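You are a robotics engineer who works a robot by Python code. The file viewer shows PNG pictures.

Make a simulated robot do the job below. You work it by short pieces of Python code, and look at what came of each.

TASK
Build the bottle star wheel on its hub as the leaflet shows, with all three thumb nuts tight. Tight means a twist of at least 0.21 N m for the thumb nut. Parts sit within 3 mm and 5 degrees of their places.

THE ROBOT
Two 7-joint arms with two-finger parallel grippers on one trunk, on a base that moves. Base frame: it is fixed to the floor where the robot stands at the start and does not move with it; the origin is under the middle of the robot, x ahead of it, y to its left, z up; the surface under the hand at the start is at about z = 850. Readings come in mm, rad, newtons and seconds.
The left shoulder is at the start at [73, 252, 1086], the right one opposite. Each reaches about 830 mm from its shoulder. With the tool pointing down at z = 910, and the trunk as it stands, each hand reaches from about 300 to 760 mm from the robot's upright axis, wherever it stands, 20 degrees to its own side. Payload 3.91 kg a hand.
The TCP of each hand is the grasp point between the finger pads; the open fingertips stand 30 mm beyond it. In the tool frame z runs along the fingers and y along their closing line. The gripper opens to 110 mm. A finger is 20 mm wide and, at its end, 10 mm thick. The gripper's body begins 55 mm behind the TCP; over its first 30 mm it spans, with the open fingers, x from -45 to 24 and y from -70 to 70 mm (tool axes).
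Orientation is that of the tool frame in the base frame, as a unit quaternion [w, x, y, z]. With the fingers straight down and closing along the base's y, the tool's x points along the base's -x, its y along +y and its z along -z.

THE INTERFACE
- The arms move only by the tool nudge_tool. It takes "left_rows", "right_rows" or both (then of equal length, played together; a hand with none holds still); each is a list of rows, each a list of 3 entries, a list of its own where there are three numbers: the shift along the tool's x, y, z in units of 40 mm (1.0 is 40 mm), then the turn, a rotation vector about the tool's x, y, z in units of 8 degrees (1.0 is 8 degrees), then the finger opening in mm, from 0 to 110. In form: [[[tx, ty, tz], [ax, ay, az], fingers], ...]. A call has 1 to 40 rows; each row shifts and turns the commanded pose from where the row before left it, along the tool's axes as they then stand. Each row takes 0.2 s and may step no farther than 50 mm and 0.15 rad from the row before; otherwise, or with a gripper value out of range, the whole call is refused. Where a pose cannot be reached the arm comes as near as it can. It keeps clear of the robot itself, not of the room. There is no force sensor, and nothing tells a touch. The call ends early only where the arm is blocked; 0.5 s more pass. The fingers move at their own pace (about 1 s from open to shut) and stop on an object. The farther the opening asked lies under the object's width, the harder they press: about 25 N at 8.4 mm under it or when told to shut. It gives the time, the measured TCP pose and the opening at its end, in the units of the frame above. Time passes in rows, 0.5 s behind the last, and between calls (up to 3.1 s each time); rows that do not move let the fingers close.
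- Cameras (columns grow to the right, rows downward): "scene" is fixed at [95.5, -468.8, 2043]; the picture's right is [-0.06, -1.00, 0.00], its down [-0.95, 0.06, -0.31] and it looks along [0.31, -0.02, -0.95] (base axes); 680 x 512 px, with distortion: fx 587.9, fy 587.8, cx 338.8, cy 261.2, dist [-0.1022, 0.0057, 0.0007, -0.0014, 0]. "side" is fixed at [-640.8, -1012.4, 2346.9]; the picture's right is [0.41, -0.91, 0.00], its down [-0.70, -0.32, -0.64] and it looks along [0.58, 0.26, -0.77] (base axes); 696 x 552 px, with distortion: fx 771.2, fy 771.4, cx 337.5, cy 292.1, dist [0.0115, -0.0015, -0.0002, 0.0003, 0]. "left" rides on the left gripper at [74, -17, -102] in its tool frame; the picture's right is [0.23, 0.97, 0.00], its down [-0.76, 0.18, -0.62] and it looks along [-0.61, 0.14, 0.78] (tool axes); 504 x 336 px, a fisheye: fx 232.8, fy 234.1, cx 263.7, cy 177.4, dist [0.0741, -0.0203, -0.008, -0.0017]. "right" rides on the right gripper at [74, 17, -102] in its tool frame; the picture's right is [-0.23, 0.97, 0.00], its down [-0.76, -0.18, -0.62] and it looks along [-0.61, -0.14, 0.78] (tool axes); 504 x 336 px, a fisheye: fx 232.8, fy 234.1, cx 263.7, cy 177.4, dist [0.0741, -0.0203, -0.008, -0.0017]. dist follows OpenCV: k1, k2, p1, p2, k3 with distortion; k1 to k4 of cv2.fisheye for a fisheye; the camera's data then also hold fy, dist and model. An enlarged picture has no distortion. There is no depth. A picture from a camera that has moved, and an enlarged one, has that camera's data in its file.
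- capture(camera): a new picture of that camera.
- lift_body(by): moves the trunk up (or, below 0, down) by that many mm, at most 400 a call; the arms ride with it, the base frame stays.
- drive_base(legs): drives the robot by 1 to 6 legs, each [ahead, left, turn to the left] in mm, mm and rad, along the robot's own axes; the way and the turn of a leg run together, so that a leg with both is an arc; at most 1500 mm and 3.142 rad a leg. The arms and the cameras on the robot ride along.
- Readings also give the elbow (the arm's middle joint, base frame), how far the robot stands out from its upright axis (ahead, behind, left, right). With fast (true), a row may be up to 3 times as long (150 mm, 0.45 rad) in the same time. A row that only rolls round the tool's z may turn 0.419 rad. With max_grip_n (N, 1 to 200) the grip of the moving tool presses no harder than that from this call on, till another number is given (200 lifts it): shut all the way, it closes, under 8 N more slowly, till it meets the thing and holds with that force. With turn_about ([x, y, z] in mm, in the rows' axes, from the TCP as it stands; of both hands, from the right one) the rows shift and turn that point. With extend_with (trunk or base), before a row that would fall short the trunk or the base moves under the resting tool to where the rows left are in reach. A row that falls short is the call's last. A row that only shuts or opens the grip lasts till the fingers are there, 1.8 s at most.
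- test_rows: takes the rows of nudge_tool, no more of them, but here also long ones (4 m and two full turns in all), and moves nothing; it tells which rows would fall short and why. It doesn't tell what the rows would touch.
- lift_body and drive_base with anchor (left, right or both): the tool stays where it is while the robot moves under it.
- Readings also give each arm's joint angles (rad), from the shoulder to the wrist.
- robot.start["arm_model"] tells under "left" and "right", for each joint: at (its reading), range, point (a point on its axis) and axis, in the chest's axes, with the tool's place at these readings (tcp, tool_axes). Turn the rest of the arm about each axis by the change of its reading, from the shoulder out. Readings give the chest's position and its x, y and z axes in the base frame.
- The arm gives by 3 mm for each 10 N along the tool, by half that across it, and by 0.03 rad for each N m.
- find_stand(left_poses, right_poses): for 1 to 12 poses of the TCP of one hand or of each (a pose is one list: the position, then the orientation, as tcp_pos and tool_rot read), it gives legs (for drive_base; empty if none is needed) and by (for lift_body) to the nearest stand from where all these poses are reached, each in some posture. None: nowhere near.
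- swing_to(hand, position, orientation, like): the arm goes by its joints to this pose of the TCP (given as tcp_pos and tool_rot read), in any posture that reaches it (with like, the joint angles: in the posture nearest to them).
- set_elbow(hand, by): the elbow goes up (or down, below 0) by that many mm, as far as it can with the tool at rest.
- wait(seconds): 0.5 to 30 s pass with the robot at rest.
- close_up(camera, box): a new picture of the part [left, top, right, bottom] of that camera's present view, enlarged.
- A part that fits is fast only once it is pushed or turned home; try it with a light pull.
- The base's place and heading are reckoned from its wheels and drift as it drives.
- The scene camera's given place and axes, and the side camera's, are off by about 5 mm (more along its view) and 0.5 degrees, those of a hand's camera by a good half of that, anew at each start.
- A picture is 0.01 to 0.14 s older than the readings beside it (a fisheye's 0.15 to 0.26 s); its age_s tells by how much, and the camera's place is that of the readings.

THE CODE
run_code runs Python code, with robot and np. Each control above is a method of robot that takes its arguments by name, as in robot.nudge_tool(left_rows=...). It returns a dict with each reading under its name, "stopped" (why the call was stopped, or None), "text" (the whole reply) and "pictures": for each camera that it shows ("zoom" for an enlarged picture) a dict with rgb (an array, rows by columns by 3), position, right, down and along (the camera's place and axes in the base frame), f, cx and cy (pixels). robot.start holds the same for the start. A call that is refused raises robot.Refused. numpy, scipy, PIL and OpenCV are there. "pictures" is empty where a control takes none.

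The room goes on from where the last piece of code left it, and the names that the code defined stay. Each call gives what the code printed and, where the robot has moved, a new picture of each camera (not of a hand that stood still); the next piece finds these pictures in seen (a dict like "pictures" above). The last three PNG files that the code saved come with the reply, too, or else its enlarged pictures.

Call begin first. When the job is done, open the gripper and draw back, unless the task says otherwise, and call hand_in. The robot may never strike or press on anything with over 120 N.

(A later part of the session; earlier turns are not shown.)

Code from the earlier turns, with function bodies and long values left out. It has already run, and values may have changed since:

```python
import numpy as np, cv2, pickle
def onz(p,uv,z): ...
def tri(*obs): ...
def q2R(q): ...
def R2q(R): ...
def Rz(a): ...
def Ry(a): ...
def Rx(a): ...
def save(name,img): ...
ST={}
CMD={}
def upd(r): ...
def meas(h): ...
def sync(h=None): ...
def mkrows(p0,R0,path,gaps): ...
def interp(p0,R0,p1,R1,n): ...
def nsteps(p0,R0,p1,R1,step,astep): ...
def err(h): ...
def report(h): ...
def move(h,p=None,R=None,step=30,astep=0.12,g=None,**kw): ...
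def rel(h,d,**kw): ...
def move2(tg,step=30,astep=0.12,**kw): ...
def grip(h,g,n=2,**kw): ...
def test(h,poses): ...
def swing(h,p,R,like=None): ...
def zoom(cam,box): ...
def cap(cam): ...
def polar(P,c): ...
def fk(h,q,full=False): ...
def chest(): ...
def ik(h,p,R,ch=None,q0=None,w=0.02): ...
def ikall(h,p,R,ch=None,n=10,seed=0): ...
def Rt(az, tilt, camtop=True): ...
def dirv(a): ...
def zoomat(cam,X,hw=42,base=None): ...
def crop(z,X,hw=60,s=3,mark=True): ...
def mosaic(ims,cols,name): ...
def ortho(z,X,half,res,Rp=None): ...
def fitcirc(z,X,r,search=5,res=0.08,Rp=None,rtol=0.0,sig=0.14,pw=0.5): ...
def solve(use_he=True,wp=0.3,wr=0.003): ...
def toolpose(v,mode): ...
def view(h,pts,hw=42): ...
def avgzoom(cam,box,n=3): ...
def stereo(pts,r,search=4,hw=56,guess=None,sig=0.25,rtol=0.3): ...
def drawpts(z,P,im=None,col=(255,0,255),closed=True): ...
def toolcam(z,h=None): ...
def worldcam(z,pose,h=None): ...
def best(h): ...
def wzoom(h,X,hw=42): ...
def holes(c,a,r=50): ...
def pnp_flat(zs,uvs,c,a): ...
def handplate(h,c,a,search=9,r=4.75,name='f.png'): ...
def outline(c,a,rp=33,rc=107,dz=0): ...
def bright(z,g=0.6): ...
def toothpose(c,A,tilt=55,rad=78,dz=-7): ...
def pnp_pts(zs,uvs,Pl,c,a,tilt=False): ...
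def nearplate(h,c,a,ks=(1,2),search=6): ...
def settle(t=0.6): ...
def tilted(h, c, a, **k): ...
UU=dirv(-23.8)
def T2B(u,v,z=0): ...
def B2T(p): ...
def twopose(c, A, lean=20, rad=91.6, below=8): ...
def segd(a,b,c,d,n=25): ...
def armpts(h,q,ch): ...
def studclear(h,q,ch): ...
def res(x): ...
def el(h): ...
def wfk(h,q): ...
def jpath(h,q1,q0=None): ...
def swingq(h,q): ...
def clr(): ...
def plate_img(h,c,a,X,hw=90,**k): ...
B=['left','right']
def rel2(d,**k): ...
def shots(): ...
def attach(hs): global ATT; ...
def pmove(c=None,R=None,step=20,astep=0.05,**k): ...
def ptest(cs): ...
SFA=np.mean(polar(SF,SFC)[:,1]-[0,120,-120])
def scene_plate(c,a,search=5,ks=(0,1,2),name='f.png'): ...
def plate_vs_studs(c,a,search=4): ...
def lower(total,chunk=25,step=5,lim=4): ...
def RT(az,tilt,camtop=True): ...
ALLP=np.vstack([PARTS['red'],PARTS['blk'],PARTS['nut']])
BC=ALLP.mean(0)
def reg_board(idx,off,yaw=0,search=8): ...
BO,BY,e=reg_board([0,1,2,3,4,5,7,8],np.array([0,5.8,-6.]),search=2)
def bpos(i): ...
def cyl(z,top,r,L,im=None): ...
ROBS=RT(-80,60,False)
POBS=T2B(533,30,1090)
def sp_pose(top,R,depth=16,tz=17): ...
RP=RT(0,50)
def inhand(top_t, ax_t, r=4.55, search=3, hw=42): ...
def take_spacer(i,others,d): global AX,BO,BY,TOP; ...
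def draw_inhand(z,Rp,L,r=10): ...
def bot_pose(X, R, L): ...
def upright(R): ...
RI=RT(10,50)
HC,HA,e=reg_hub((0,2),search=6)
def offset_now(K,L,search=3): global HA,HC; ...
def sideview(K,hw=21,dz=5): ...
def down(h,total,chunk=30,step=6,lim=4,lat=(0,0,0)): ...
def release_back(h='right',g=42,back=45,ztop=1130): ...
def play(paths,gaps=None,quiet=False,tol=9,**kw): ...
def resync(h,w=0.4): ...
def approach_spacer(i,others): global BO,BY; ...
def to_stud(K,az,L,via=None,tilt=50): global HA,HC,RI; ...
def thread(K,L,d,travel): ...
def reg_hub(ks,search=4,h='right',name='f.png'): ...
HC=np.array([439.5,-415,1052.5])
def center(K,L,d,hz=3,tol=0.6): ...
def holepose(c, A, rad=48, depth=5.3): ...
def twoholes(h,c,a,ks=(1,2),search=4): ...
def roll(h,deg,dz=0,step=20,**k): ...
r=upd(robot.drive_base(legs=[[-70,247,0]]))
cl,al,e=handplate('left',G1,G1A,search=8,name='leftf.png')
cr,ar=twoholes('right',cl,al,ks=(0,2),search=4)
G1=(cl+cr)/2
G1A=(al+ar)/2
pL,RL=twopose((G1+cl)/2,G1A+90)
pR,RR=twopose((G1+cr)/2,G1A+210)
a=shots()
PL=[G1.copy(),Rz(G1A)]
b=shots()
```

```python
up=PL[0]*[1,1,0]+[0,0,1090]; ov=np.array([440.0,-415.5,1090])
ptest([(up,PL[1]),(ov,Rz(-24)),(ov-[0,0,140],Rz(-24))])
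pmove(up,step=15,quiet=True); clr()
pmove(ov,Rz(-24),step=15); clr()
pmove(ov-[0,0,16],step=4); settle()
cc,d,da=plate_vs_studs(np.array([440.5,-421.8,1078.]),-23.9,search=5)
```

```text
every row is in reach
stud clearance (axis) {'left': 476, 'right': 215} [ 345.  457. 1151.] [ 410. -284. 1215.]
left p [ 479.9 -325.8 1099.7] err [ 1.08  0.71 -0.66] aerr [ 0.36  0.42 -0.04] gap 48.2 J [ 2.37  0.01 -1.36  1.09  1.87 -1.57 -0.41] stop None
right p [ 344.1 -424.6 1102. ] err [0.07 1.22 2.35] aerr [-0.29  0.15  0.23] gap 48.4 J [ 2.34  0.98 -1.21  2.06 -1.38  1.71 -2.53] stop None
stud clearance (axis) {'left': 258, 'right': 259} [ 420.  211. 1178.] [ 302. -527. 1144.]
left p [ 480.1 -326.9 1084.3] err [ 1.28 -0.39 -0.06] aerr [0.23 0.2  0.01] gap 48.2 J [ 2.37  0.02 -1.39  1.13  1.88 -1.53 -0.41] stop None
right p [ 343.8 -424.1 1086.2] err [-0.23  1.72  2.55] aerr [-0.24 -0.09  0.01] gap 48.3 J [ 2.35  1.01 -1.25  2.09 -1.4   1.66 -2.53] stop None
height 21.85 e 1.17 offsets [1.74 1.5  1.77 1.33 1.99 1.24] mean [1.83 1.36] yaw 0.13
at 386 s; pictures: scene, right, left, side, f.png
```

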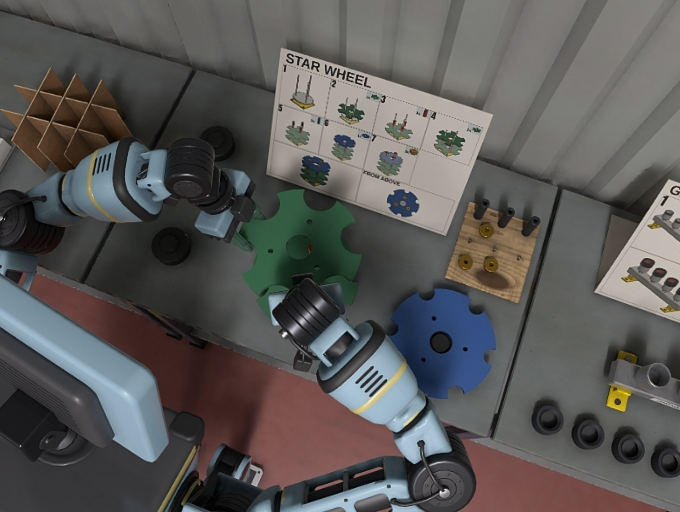

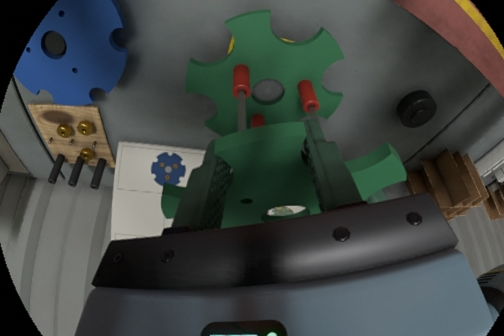

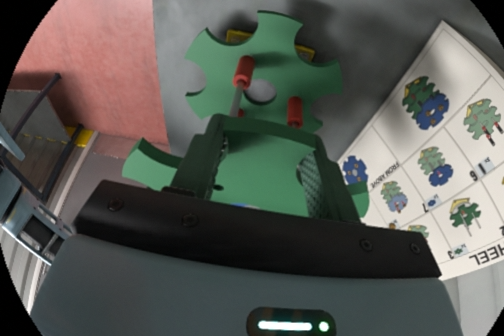

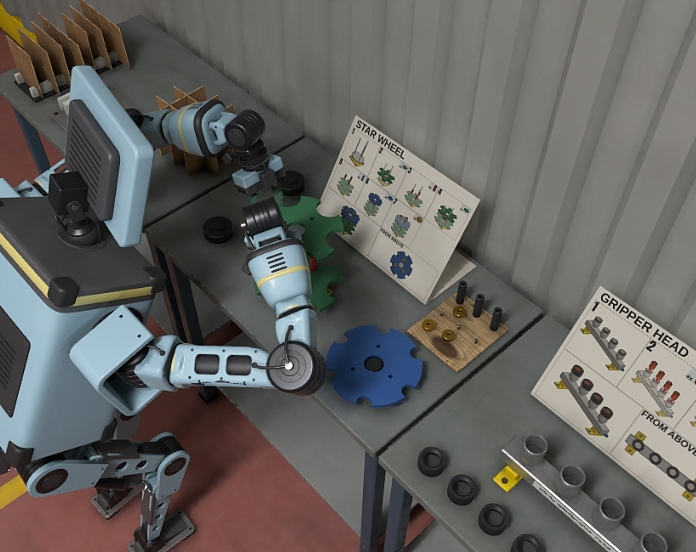

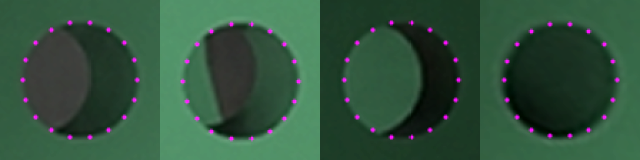

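```python
def plate_align(cc,d,da,hz=13):
    for it in range(5):
        if np.hypot(*d[:2])<0.7 and abs(da)<0.4 and d[2]<hz+1.5: return cc,d,da
        mv=-d*[.9,.9,1]+[0,0,hz]; pmove(PL[0]+mv,Rz(-da*.8)@PL[1],step=3,quiet=True); settle()
        cc,d,da=plate_vs_studs(cc+mv,SFA,search=3)
    raise RuntimeError('not aligned')
cc,d,da=plate_align(cc,d,da)
pmove(PL[0]-d*[.5,.5,0]-[0,0,9],step=1.5); settle()
cc,d,da=plate_vs_studs(cc-[0,0,9],SFA,search=3)
```

```text
height 13.52 e 1.17 offsets [ 0.02 -1.04  0.27 -1.1   0.21 -1.03] mean [ 0.17 -1.06] yaw -0.05
height 13.02 e 1.18 offsets [-0.14 -0.05 -0.21 -0.34  0.1  -0.46] mean [-0.08 -0.28] yaw 0.22
left p [ 478.6 -326.3 1065.5] err [ 1.44  0.38 -0.48] aerr [ 0.17 -0.02 -0.3 ] gap 48.2 J [ 2.34  0.03 -1.4   1.16  1.85 -1.5  -0.4 ] stop None
right p [ 341.7 -425.2 1065.7] err [-0.55  0.64  0.42] aerr [ 0.04 -0.3  -0.11] gap 48.4 J [ 2.31  1.03 -1.26  2.13 -1.43  1.63 -2.52] stop None
height 3.08 e 1.15 offsets [0.1  0.14 0.42 0.12 0.19 0.22] mean [0.24 0.16] yaw -0.13
at 391 s; pictures: scene, right, left, side, f.png
```

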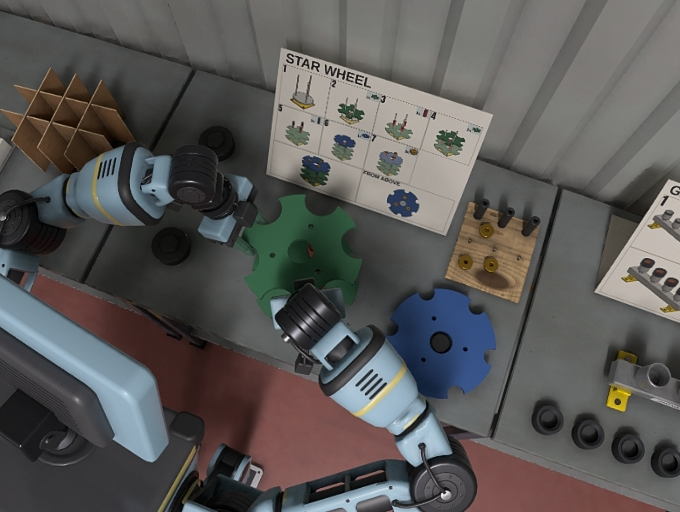

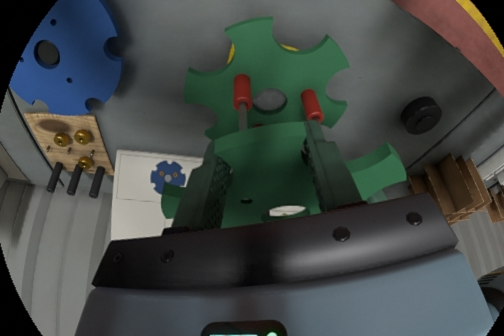

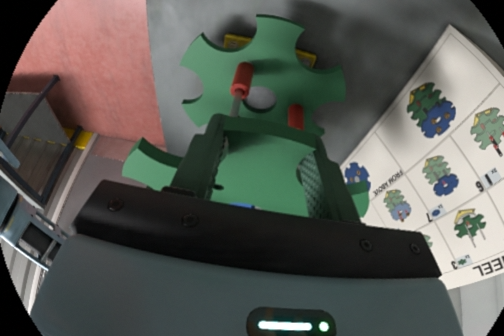

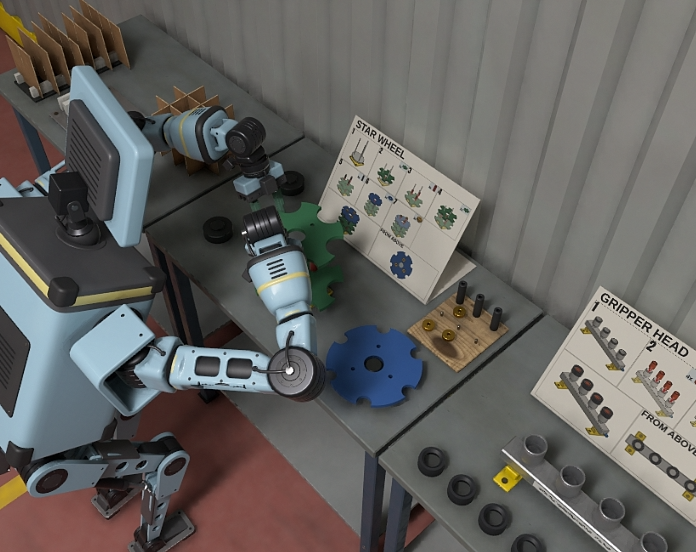

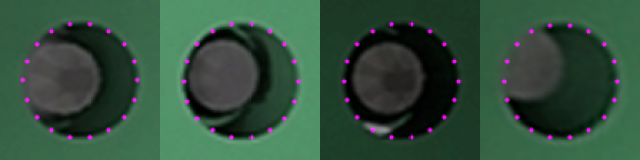

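```python
assert lower(90,chunk=30,step=5); assert lower(11,chunk=5.5,step=2); settle(); clr()
a=shots()
grip(B,64,n=4); settle(); b=shots()
move2({h:(CMD[h][0]-CMD[h][1][:,2]*50,CMD[h][1]) for h in B},step=10,quiet=True)
move2({h:(CMD[h][0]-CMD[h][1][:,2]*140,CMD[h][1]) for h in B},step=25); clr()
mosaic(a+b,2,'a.png')
```

```text
1025.6 {'left': array([ 0.14, -0.42,  0.32]), 'right': array([-0.25,  0.24,  1.72])} [48.2, 48.4]
995.6 {'left': array([1.14, 0.58, 0.02]), 'right': array([0.35, 1.94, 1.72])} [48.2, 48.3]
965.6 {'left': array([0.64, 0.58, 0.62]), 'right': array([1.55, 0.64, 1.82])} [48.2, 48.3]
960.1 {'left': array([ 0.94,  0.18, -0.48]), 'right': array([0.45, 1.44, 1.52])} [48.2, 48.3]
954.6 {'left': array([ 0.74, -0.52,  1.62]), 'right': array([-0.05, -0.66,  3.92])} [48.2, 48.3]
stud clearance (axis) {'left': 153, 'right': 154} [ 434.  234. 1115.] [ 282. -546. 1092.]
left p [ 477.9 -326.2  965.9] err [0.74 0.48 0.92] aerr [ 0.16 -0.52  0.2 ] gap 64.2 J [ 2.18  0.08 -1.49  1.3   1.73 -1.35 -0.36] stop None
right p [ 341.8 -425.9  967.4] err [-0.45 -0.06  3.12] aerr [-0.01 -0.19  0.12] gap 63.9 J [ 2.1   1.1  -1.36  2.25 -1.65  1.45 -2.51] stop None
left p [ 501.2 -267.1 1144.3] err [-2.46  0.25  0.78] aerr [ 0.19 -0.36  0.17] gap 64.2 J [ 2.41  0.16 -1.32  1.2   1.91 -1.64 -0.43] stop None
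right p [ 277.7 -431.2 1144.8] err [0.08 1.36 1.98] aerr [-0.01 -0.19  0.12] gap 63.9 J [ 2.44  1.11 -1.14  2.15 -1.21  1.79 -2.52] stop None
stud clearance (axis) {'left': 328, 'right': 330} [ 415.  265. 1198.] [ 258. -555. 1161.]
at 403 s; pictures: scene, right, left, side, a.png
```

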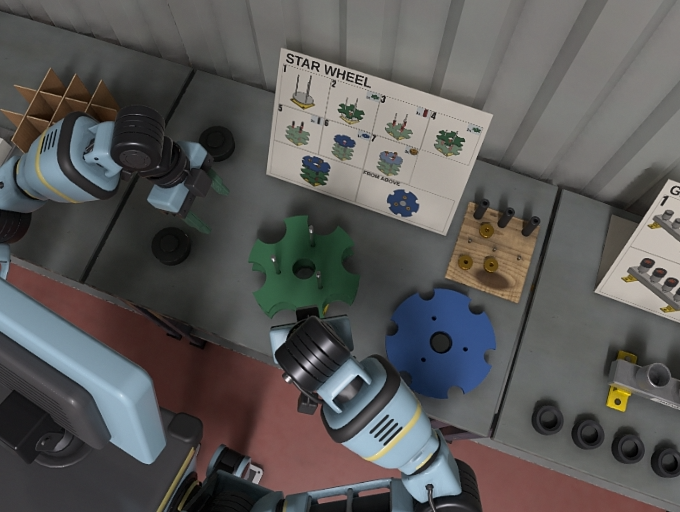

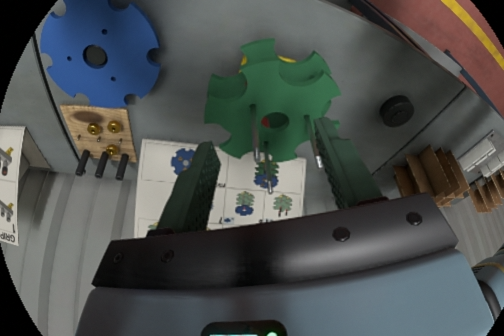

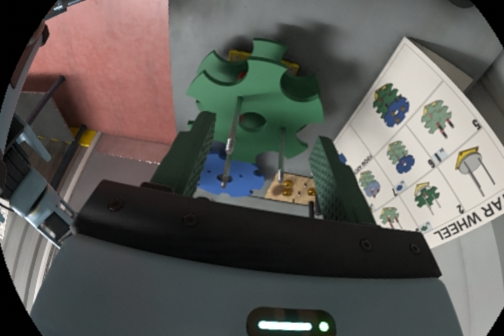

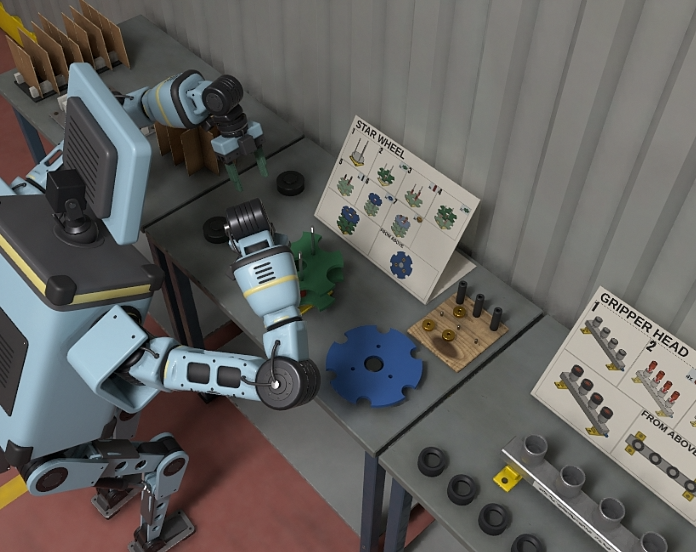

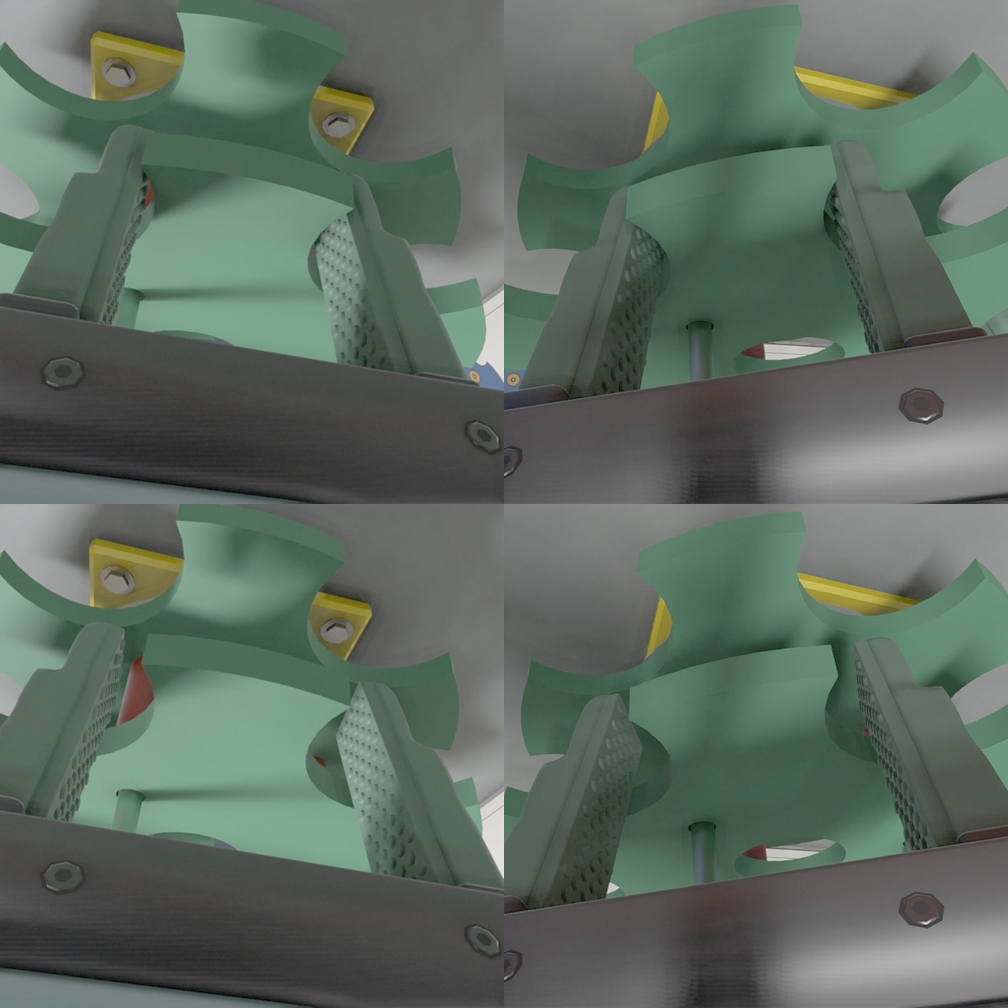

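```python
move2({'left':(T2B(500,270,1150),CMD['left'][1]),'right':(T2B(520,-290,1160),CMD['right'][1])})
r=upd(robot.drive_base(legs=[[60,-250,0]])); sync(); print(B2T(np.r_[ST['robot x, y, heading'][:2],0]),ST['robot x, y, heading'],r['stopped'])
print(B2T(CMD['left'][0]),B2T(CMD['right'][0]))
roll('right',180,step=15)
move('right',T2B(700,-520,1120),RP); settle(); resync('right',0.5)
move('left',POBS+[0,0,40],ROBS,g=110,quiet=True); move('left',POBS,ROBS); settle(); resync('left',0.5)
move('right',T2B(790,-550,1030),RP,g=100); settle(); resync('right')
BO,BY,e=reg_board([3,4,5,8],BO,BY,search=8); print(BO,BY,e)
```

```text
left p [ 566.7   46.1 1150.7] err [0.26 0.83 0.7 ] aerr [-0.16 -0.06  0.05] gap 64.2 J [ 2.34  0.96 -1.15  1.66  2.05 -1.9  -0.66] stop None
right p [ 357.4 -473.8 1161.8] err [-1.35  1.38  1.8 ] aerr [-0.01 -0.19  0.12] gap 63.9 J [ 2.41  0.95 -1.17  1.81 -1.36  1.82 -2.72] stop None
[  90.37 -267.59    0.  ] [-25.3, -281.3, -0.427] None
[ 561.97   12.44 1150.2 ] [ 574.67 -545.92 1162.8 ]
right p [ 305.9 -732.7 1161.6] err [ 0.4 -1.3 -1.2] aerr [-0.07 -0.   -0.25] gap 63.9 J [ 2.54  0.98 -1.33  1.81 -1.31  1.75  0.41] stop None
right p [ 431.5 -760.9 1118.7] err [ 0.87 -2.64 -1.3 ] aerr [0.37 0.14 0.15] gap 63.9 J [ 2.42  0.88 -1.5   1.88 -2.02  1.34  1.03] stop None
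left p [ 500.4 -187.3 1092.5] err [0.62 0.34 2.5 ] aerr [ 0.21 -0.13 -0.01] gap 109.8 J [ 1.9   1.44 -1.04  1.93  2.47 -1.2  -0.92] stop None
right p [ 501.2 -820.9 1031.3] err [0.33 1.13 1.3 ] aerr [-0.17  0.1  -0.1 ] gap 100.2 J [ 2.22  0.81 -1.54  1.59 -2.15  1.08  0.92] stop None
[[-1.47 -2.2  -2.57 -1.29]
 [-4.99 -5.04 -4.85 -4.35]]
[-3.    1.   -6.57] -0.5763222075598966 0.2731023642048953
at 420 s; pictures: scene, right, left, side, f.png
```

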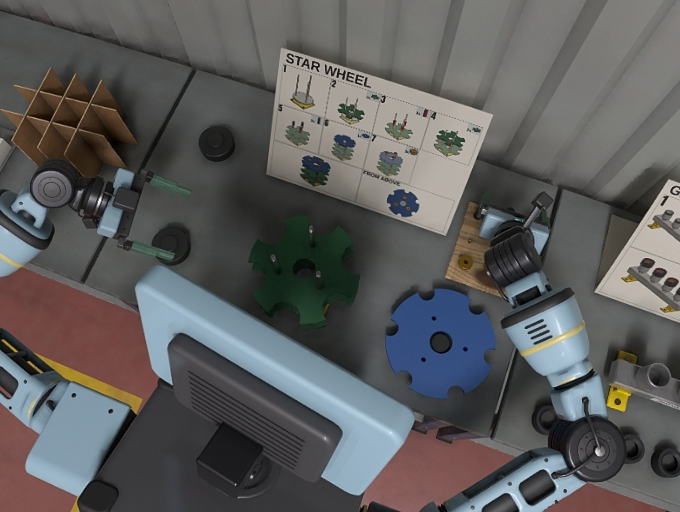

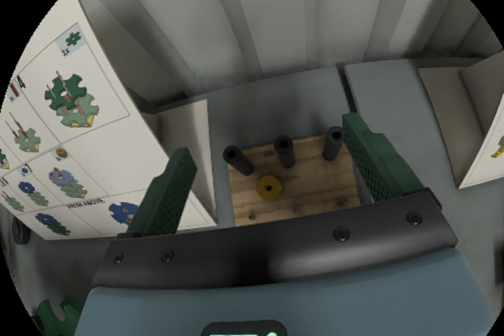

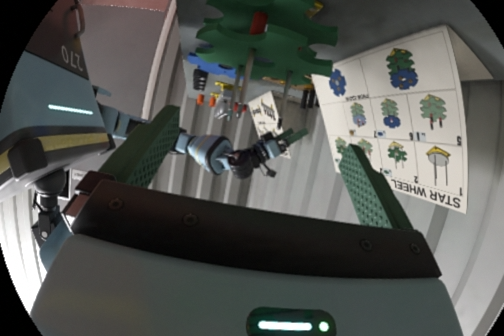

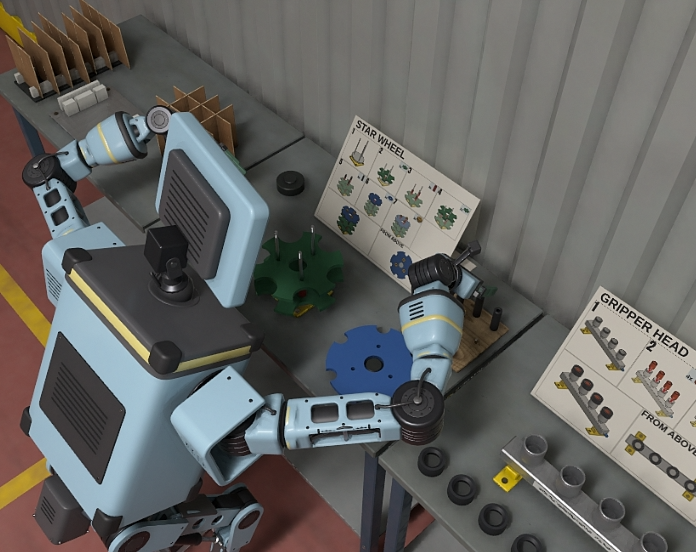

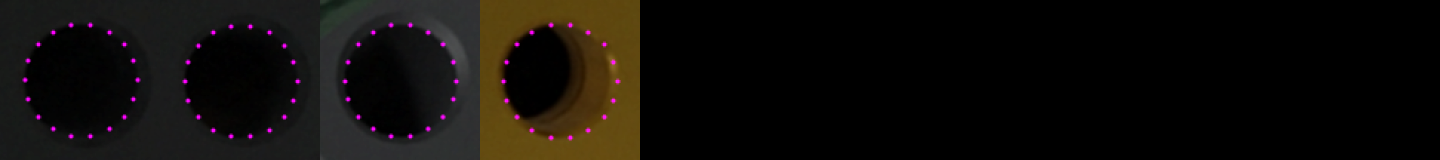

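```python
def sp_pose(top,R,depth=22,tz=17): return np.array(top)-[0,0,depth]-R[:,2]*tz
def reg_board(idx,off,yaw=0,search=8):
    P=(ALLP[idx]-BC)@Rz(yaw).T+BC+off
    zs=[wzoom('right',X) for X in P]; fs=[fitcirc(z,X,4.55,search=search,res=0.12,rtol=0.3) for z,X in zip(zs,P)]
    mosaic([f['vis'] for f in fs],5,'f.png')
    if len(idx)==1: print('r',fs[0]['r']); return off+fs[0]['C']-P[0],yaw,0.
    x,e=pnp_pts(zs,[f['uv'] for f in fs],ALLP[idx]-BC,BC+off,yaw)
    assert abs(x[2]-BC[2]-off[2])<3 and abs(x[3]-yaw)<1.2,x
    return x[:3]-BC,x[3],e
L=69.3
d=approach_spacer(3,[3,4,5])
z,Rp=take_spacer(3,[3,4,5],d); save('b.png',draw_inhand(z,Rp,70))
```

```text
[-2.88  1.47 -7.11] -0.24760360002587023 0.09880550509981134
right p [ 553.9 -793.7  915.8] err [ 1.12 -0.62 -0.49] aerr [-0.12  0.09  0.05] gap 41.6 J [ 2.04  0.63 -1.62  1.42 -2.35  0.93  1.07] stop None
[-3.39  0.89 -7.06] -0.2433480127851243 0.09088736292886779 d [-1.25 -0.3   0.56]
before [17.3  -0.58  2.57] 0.09702582612906241
closed [17.3   0.16  2.58] 4.57049395628878 18.9
right p [ 552.1 -795.1  939.1] err [ 0.23 -1.59 -1.51] aerr [-0.05  0.13 -0.07] gap 18.8 J [ 2.07  0.64 -1.6   1.43 -2.31  0.96  1.03] stop None
lifted [17.3   0.12  2.58] 4.572374346242337 18.8
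at 431 s; pictures: scene, right, side, f.png, b.png
```

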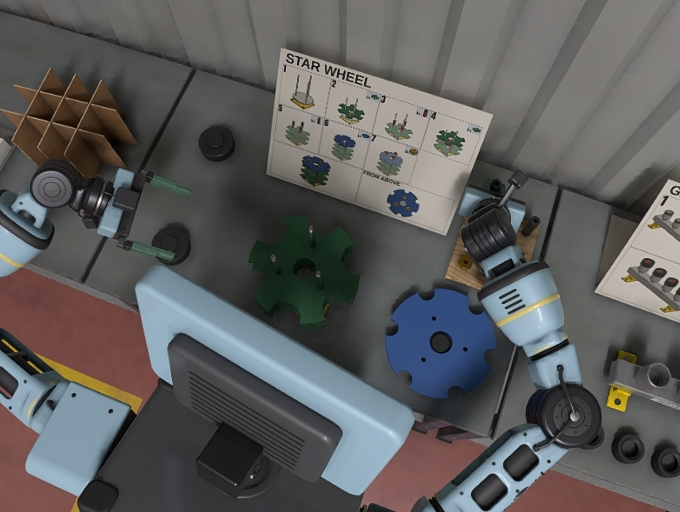

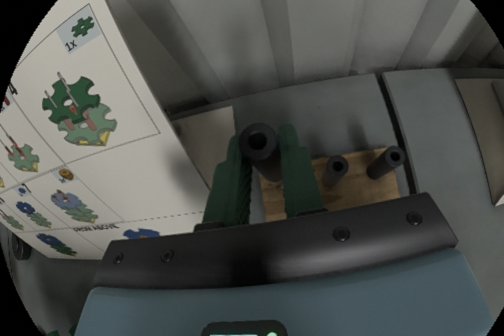

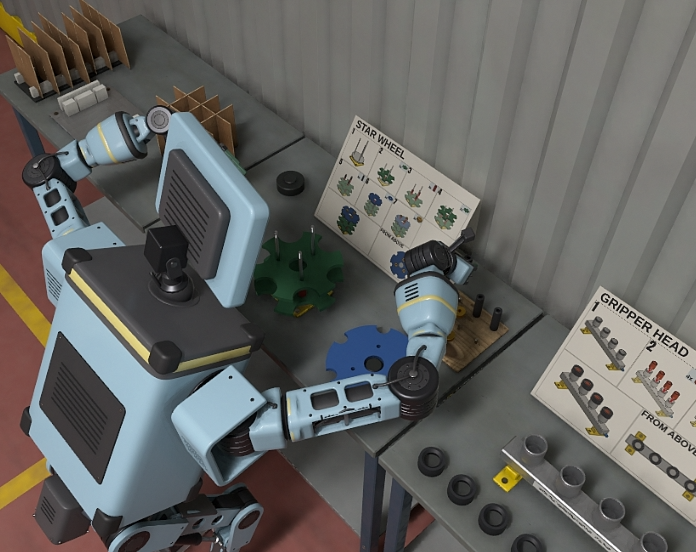

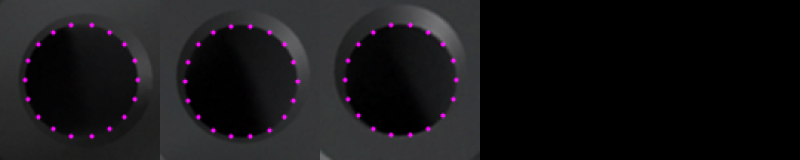

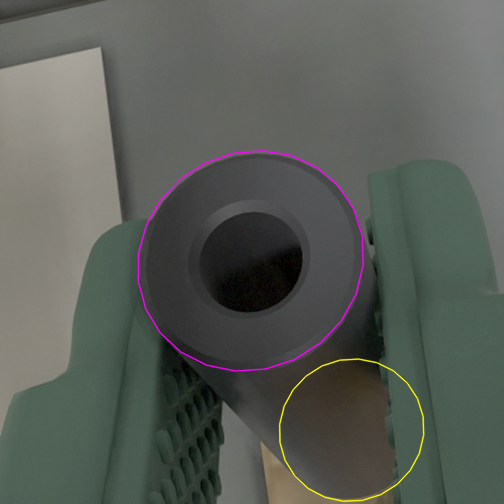

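```python
def to_stud(K,az,L,travel,via=None,tilt=50,search=5):
    global HC,HA,RI
    RI=RT(az,tilt); p,R=bot_pose(holes(HC,HA)[K]+[0,0,28],RI,L)
    up=CMD['right'][0]*[1,1,0]+[0,0,p[2]]
    way=[(up,CMD['right'][1])]+([(via*[1,1,0]+[0,0,p[2]],R)] if via is not None else [])+[(p,R)]
    t=test('right',way+[(p-[0,0,28+travel],R)])
    assert 'every row' in t['text']
    for a,b in way: move('right',a,b,quiet=True)
    settle(); resync('right'); clr()
    HC,HA,e=reg_hub([k for k in range(3) if k!=K],search=search); print(HC,HA)
    move('right',*bot_pose(holes(HC,HA)[K]+[0,0,6],RI,L),step=10); settle()
    d=center(K,L,offset_now(K,L))
    save('a.png',sideview(K)); return d
HC=HC+[-1.5,-4,0]; HA0=-24.0
K=1; d=to_stud(1,18,L,97.4,via=T2B(640,-400),search=6)
```

```text
every row is in reach
stud clearance (axis) {'left': 382, 'right': 247} [ 237.  311. 1087.] [ 456. -517. 1240.]
[ 439.26 -418.   1054.78] -24.10697048312214
right p [ 421.  -365.5 1117.4] err [ 0.04  1.39 -1.08] aerr [-0.17 -0.09 -0.09] gap 18.8 J [ 2.55  0.05 -1.46  1.92 -1.99  1.54  1.59] stop None
hub [ 439.6  -418.82 1055.32] -24.1 bottom - stud [-0.26  1.48  4.98] table [-0.84  1.25  4.98]
hub [ 439.76 -418.43 1053.94] -24.11 bottom - stud [-1.26 -0.18  3.67] table [-1.08 -0.67  3.67]
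hub [ 439.79 -418.41 1053.81] -24.13 bottom - stud [-0.34 -0.02  3.76] table [-0.31 -0.15  3.76]
at 441 s; pictures: scene, right, side, f.png, a.png
```

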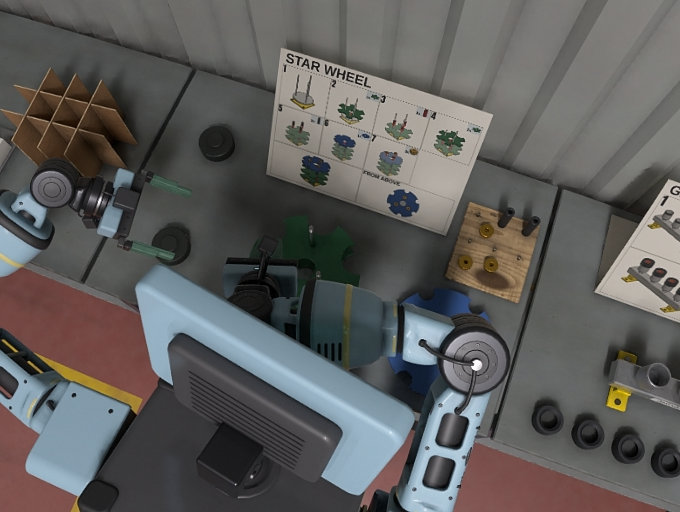

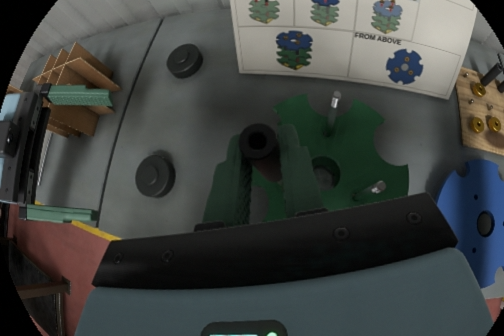

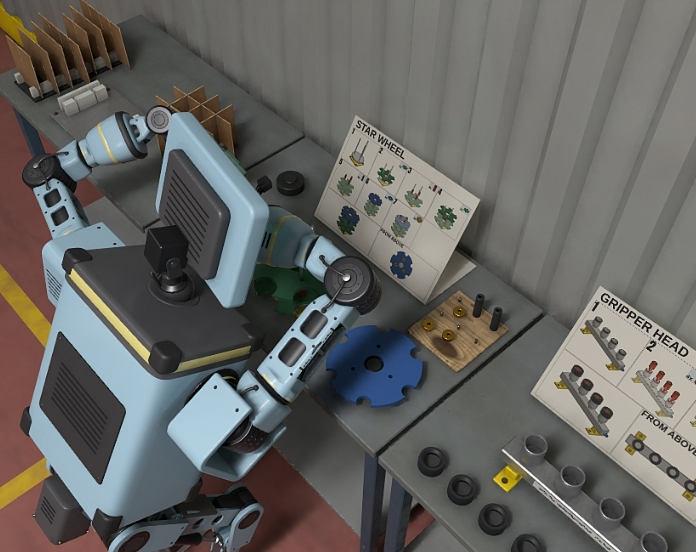

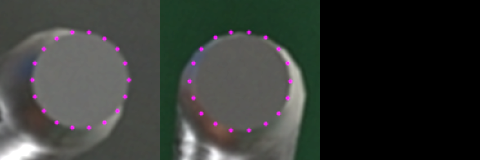

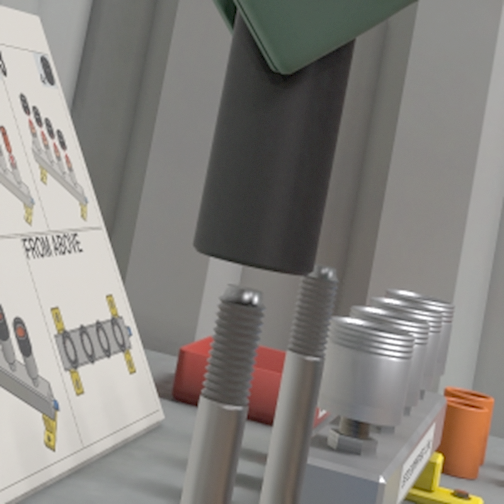

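```python
thread(K,L,d-0.9*UU,97.4)
a=bright(wzoom('left',holes(HC,HA)[K]+[0,0,-60],30))[::-1,::-1]
def release_up(g=42,ztop=1130):
    grip('right',g,n=3,quiet=True); move('right',CMD['right'][0]*[1,1,0]+[0,0,ztop],step=15)
release_up()
b=bright(wzoom('left',holes(HC,HA)[K]+[0,0,-60],30))[::-1,::-1]; mosaic([a,b],2,'a.png')
```

```text
right p [ 420.2 -366.3 1104.5] err [-2.71  1.94 -0.57] aerr [-0.06 -0.1  -0.04] gap 18.8 J [ 2.53  0.05 -1.48  1.93 -2.01  1.54  1.61] stop None
hub [ 439.76 -418.56 1053.99] -24.26 bottom - stud [ 0.02  0.18 -6.95] table [-0.06  0.17 -6.95]
shift in hand [ 0.02 -0.04  0.03]
1075.1 [-2.91  0.04 -2.87] | 1045.1 [-2.91  0.34 -2.07] | 1034.6 [-1.91  0.84 -2.32] | 
1024.6 [-2.21  0.84 -0.82] | 1014.6 [-1.51  0.64 -0.72] | 
stud clearance (axis) {'left': 380, 'right': 165} [ 237.  308. 1090.] [ 478. -503. 1181.]
right p [ 420.5 -368.5 1128.5] err [-2.41 -0.26 -1.5 ] aerr [-0.17 -0.09 -0.09] gap 41.8 J [ 2.54  0.06 -1.44  1.9  -1.98  1.56  1.56] stop None
at 453 s; pictures: scene, right, side, f.png, a.png
```

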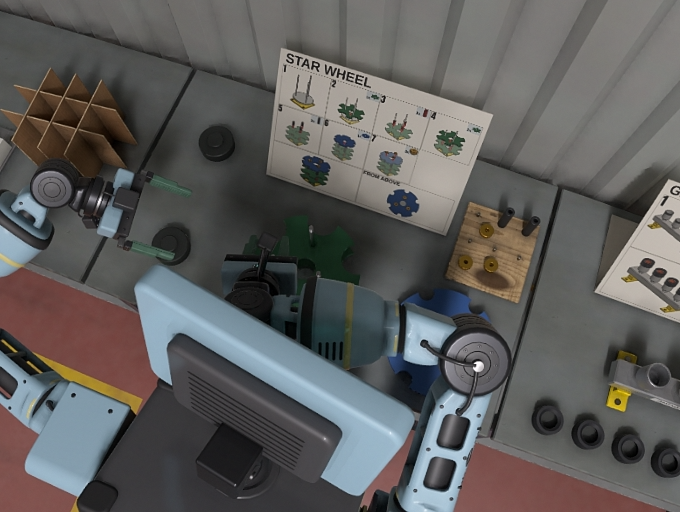

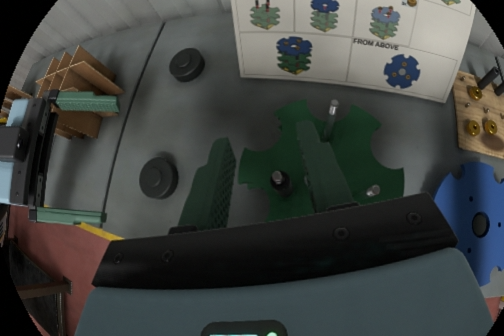

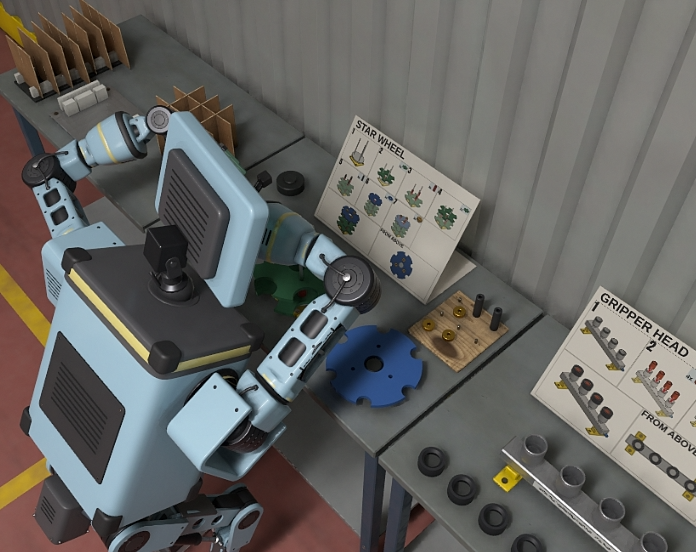

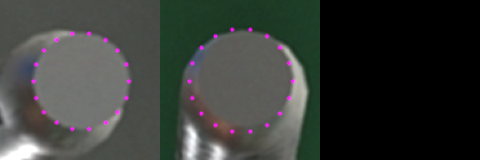

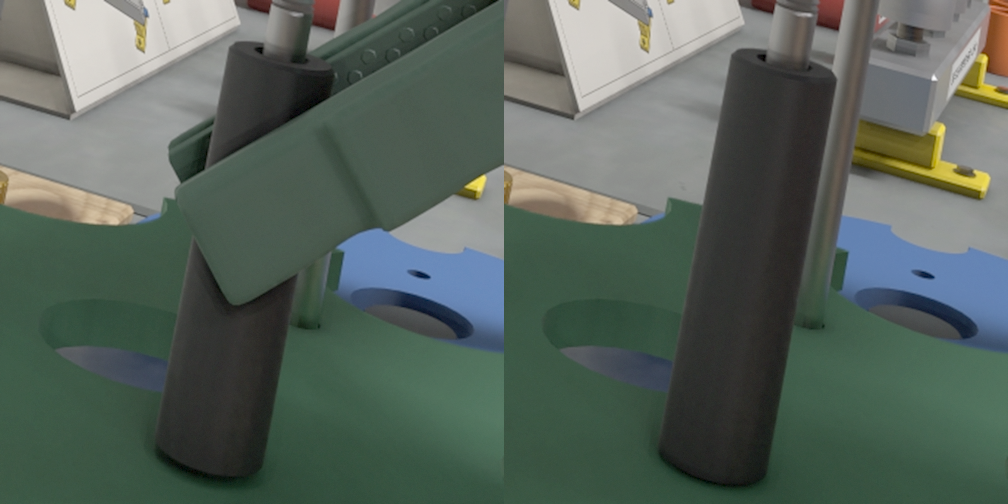

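```python
HZ0=1053.5; HA0=-24.1
move('right',T2B(740,-520,1130),RP,quiet=True)
d=approach_spacer(4,[4,5])
z,Rp=take_spacer(4,[4,5],d); save('b.png',draw_inhand(z,Rp,70))
K=0; d=to_stud(0,105,L,97.4,via=T2B(640,-380))
```

```text
[-3.18  2.21 -6.49] -0.17057906061372524 8.52341808244006e-12
right p [ 529.6 -840.9  914. ] err [-0.45  1.36 -3.11] aerr [-0.04 -0.03  0.11] gap 41.8 J [ 2.06  0.74 -1.66  1.43 -2.3   0.84  1.  ] stop None
[-3.15  0.08 -6.65] -0.25119536613565696 4.4497738826976274e-13 d [ 0.35 -3.07  1.54]
before [15.9  -1.04  2.6 ] 5.988542994828094e-13
closed [15.89  0.11  2.58] 4.550887541205215 18.7
right p [ 530.4 -843.9  941.7] err [ 0.17  1.02 -0.16] aerr [-0.06  0.09 -0.09] gap 18.7 J [ 2.09  0.74 -1.64  1.43 -2.25  0.88  0.95] stop None
lifted [15.89  0.1   2.58] 4.555553695663922 18.7
every row is in reach
stud clearance (axis) {'left': 381, 'right': 257} [ 234.  308. 1089.] [ 483. -579. 1142.]
[ 438.42 -417.88 1052.89] -24.085222201844047
right p [ 482.6 -450.5 1118.1] err [ 0.47 -0.22  0.42] aerr [ 0.17 -0.15 -0.12] gap 18.7 J [ 2.19  0.27 -1.23  1.28 -0.98  1.31 -0.78] stop None
hub [ 439.   -417.62 1053.16] -24.17 bottom - stud [-0.2  -0.25  5.91] table [-0.08 -0.3   5.91]
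hub [ 438.99 -417.63 1052.5 ] -24.19 bottom - stud [-0.74  0.04  3.21] table [-0.69 -0.26  3.21]
hub [ 439.3  -417.66 1052.36] -24.18 bottom - stud [-0.72 -0.01  3.3 ] table [-0.66 -0.3   3.3 ]
hub [ 438.74 -418.05 1052.58] -24.18 bottom - stud [0.32 0.2  3.03] table [0.21 0.31 3.03]
at 480 s; pictures: scene, right, side, b.png, f.png, a.png
```

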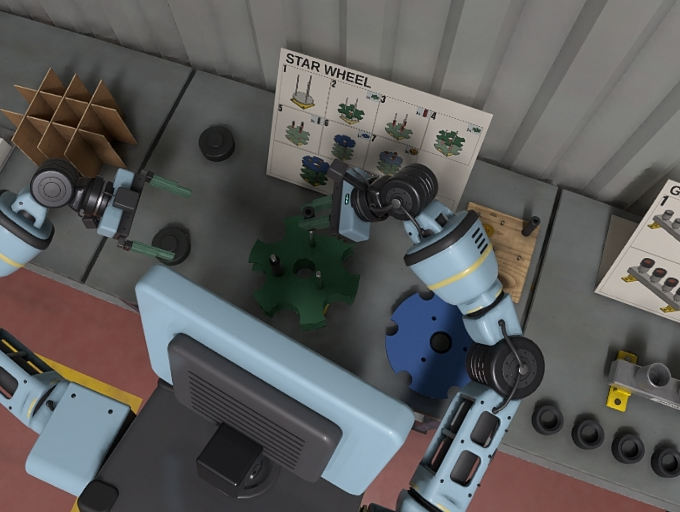

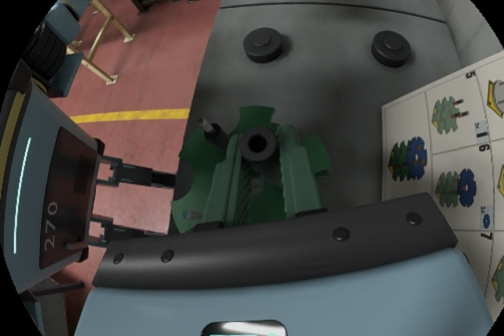

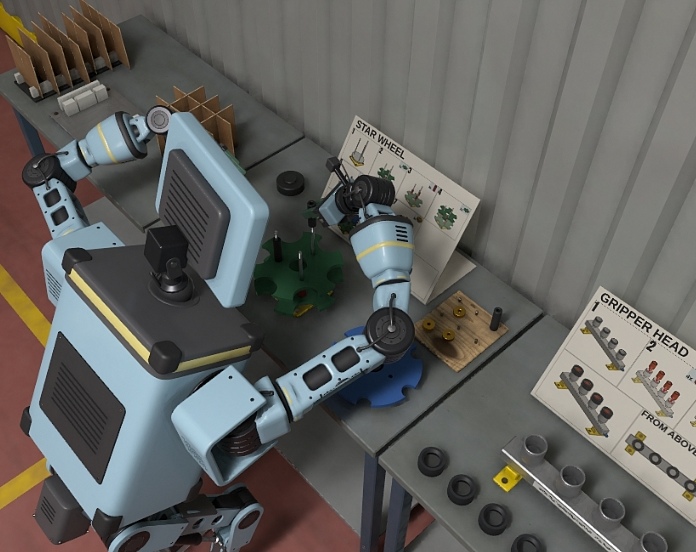

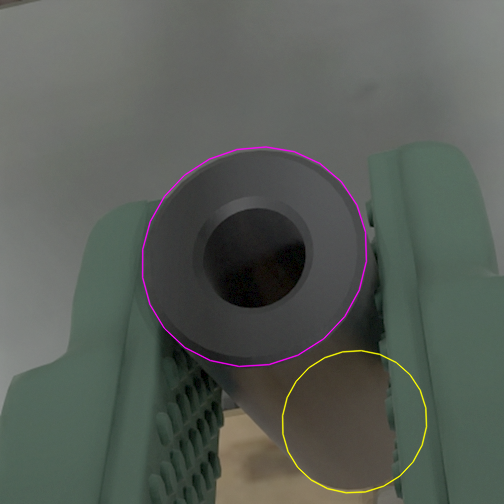

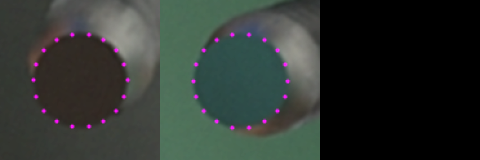

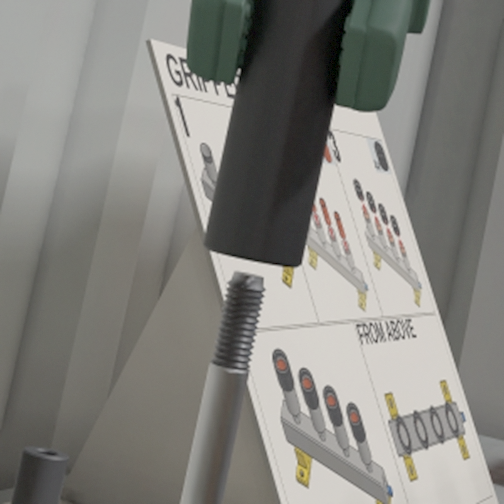

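```python
thread(K,L,d*[0,1,1],97.4); release_up()
c0=bright(wzoom('left',holes(HC,HA)[K]+[0,0,-60],30))[::-1,::-1]
move('right',T2B(740,-560,1130),RP,quiet=True)
d=approach_spacer(5,[5])
z,Rp=take_spacer(5,[5],d); mosaic([c0,draw_inhand(z,Rp,70)],2,'b.png')
K=2; d=to_stud(2,30,L,97.4,via=T2B(600,-400))
```

```text
right p [ 483.1 -451.9 1104.1] err [-0.52 -1.72 -0.14] aerr [0.05 0.09 0.16] gap 18.7 J [ 2.16  0.27 -1.23  1.29 -0.99  1.3  -0.79] stop None
hub [ 438.72 -418.11 1053.55] -24.13 bottom - stud [ 0.89 -0.39 -8.31] table [ 0.97  0.   -8.31]
shift in hand [-0.05  0.01 -0.06]
1074.2 [ 0.68 -0.42  2.56] | 1044.2 [-0.82  0.08  0.16] | 1035.1 [-0.62 -0.02  1.56] | 
1025.1 [-1.42 -1.92  0.96] | 1015.1 [-0.42 -0.32 -0.34] | 
stud clearance (axis) {'left': 380, 'right': 182} [ 234.  306. 1092.] [ 479. -601. 1070.]
right p [ 483.6 -448.8 1131.5] err [-0.02  1.38  1.5 ] aerr [ 0.   -0.02  0.02] gap 42.0 J [ 2.2   0.25 -1.21  1.25 -0.98  1.34 -0.78] stop None
r 4.542203165410976
[-2.65  0.51 -7.08] -0.16636356252008982 0.0
right p [ 509.8 -891.3  916.2] err [ 1.67  2.65 -0.56] aerr [-0.07  0.08 -0.05] gap 42.0 J [ 2.08  0.82 -1.68  1.38 -2.2   0.76  0.87] stop None
r 4.561592167565435
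[-3.96  1.1  -7.08] -0.16636356252008982 0.0 d [-2.46 -1.26  0.36]
r 4.589502658697551
before [16.9  -0.57  3.68] 0.0
closed [16.88  0.11  3.66] 4.585293138032926 19.0
right p [ 506.  -893.9  940.2] err [-0.2   0.46 -0.75] aerr [-0.01  0.08 -0.12] gap 19.0 J [ 2.12  0.84 -1.66  1.4  -2.15  0.8   0.83] stop None
lifted [16.89  0.09  3.67] 4.579794775175943 19.0
every row is in reach
stud clearance (axis) {'left': 382, 'right': 266} [ 235.  305. 1086.] [ 436. -640. 1233.]
[ 439.56 -418.   1052.13] -24.311601026741968
right p [ 385.3 -448.8 1117.5] err [ 0.09 -0.16  0.65] aerr [0.02 0.   0.26] gap 19.0 J [ 2.54  0.43 -1.47  2.18 -1.93  1.31  1.36] stop None
hub [ 439.48 -418.82 1053.26] -24.28 bottom - stud [0.16 0.8  5.1 ] table [-0.18  0.79  5.1 ]
hub [ 439.41 -418.86 1053.39] -24.3 bottom - stud [0.16 0.82 2.97] table [-0.18  0.82  2.97]
hub [ 439.68 -417.94 1052.85] -24.38 bottom - stud [-0.84 -0.22  3.02] table [-0.68 -0.54  3.02]
hub [ 439.44 -418.74 1053.24] -24.24 bottom - stud [ 0.06 -0.13  3.03] table [ 0.1  -0.1   3.03]
at 519 s; pictures: scene, right, side, b.png, f.png, a.png
```

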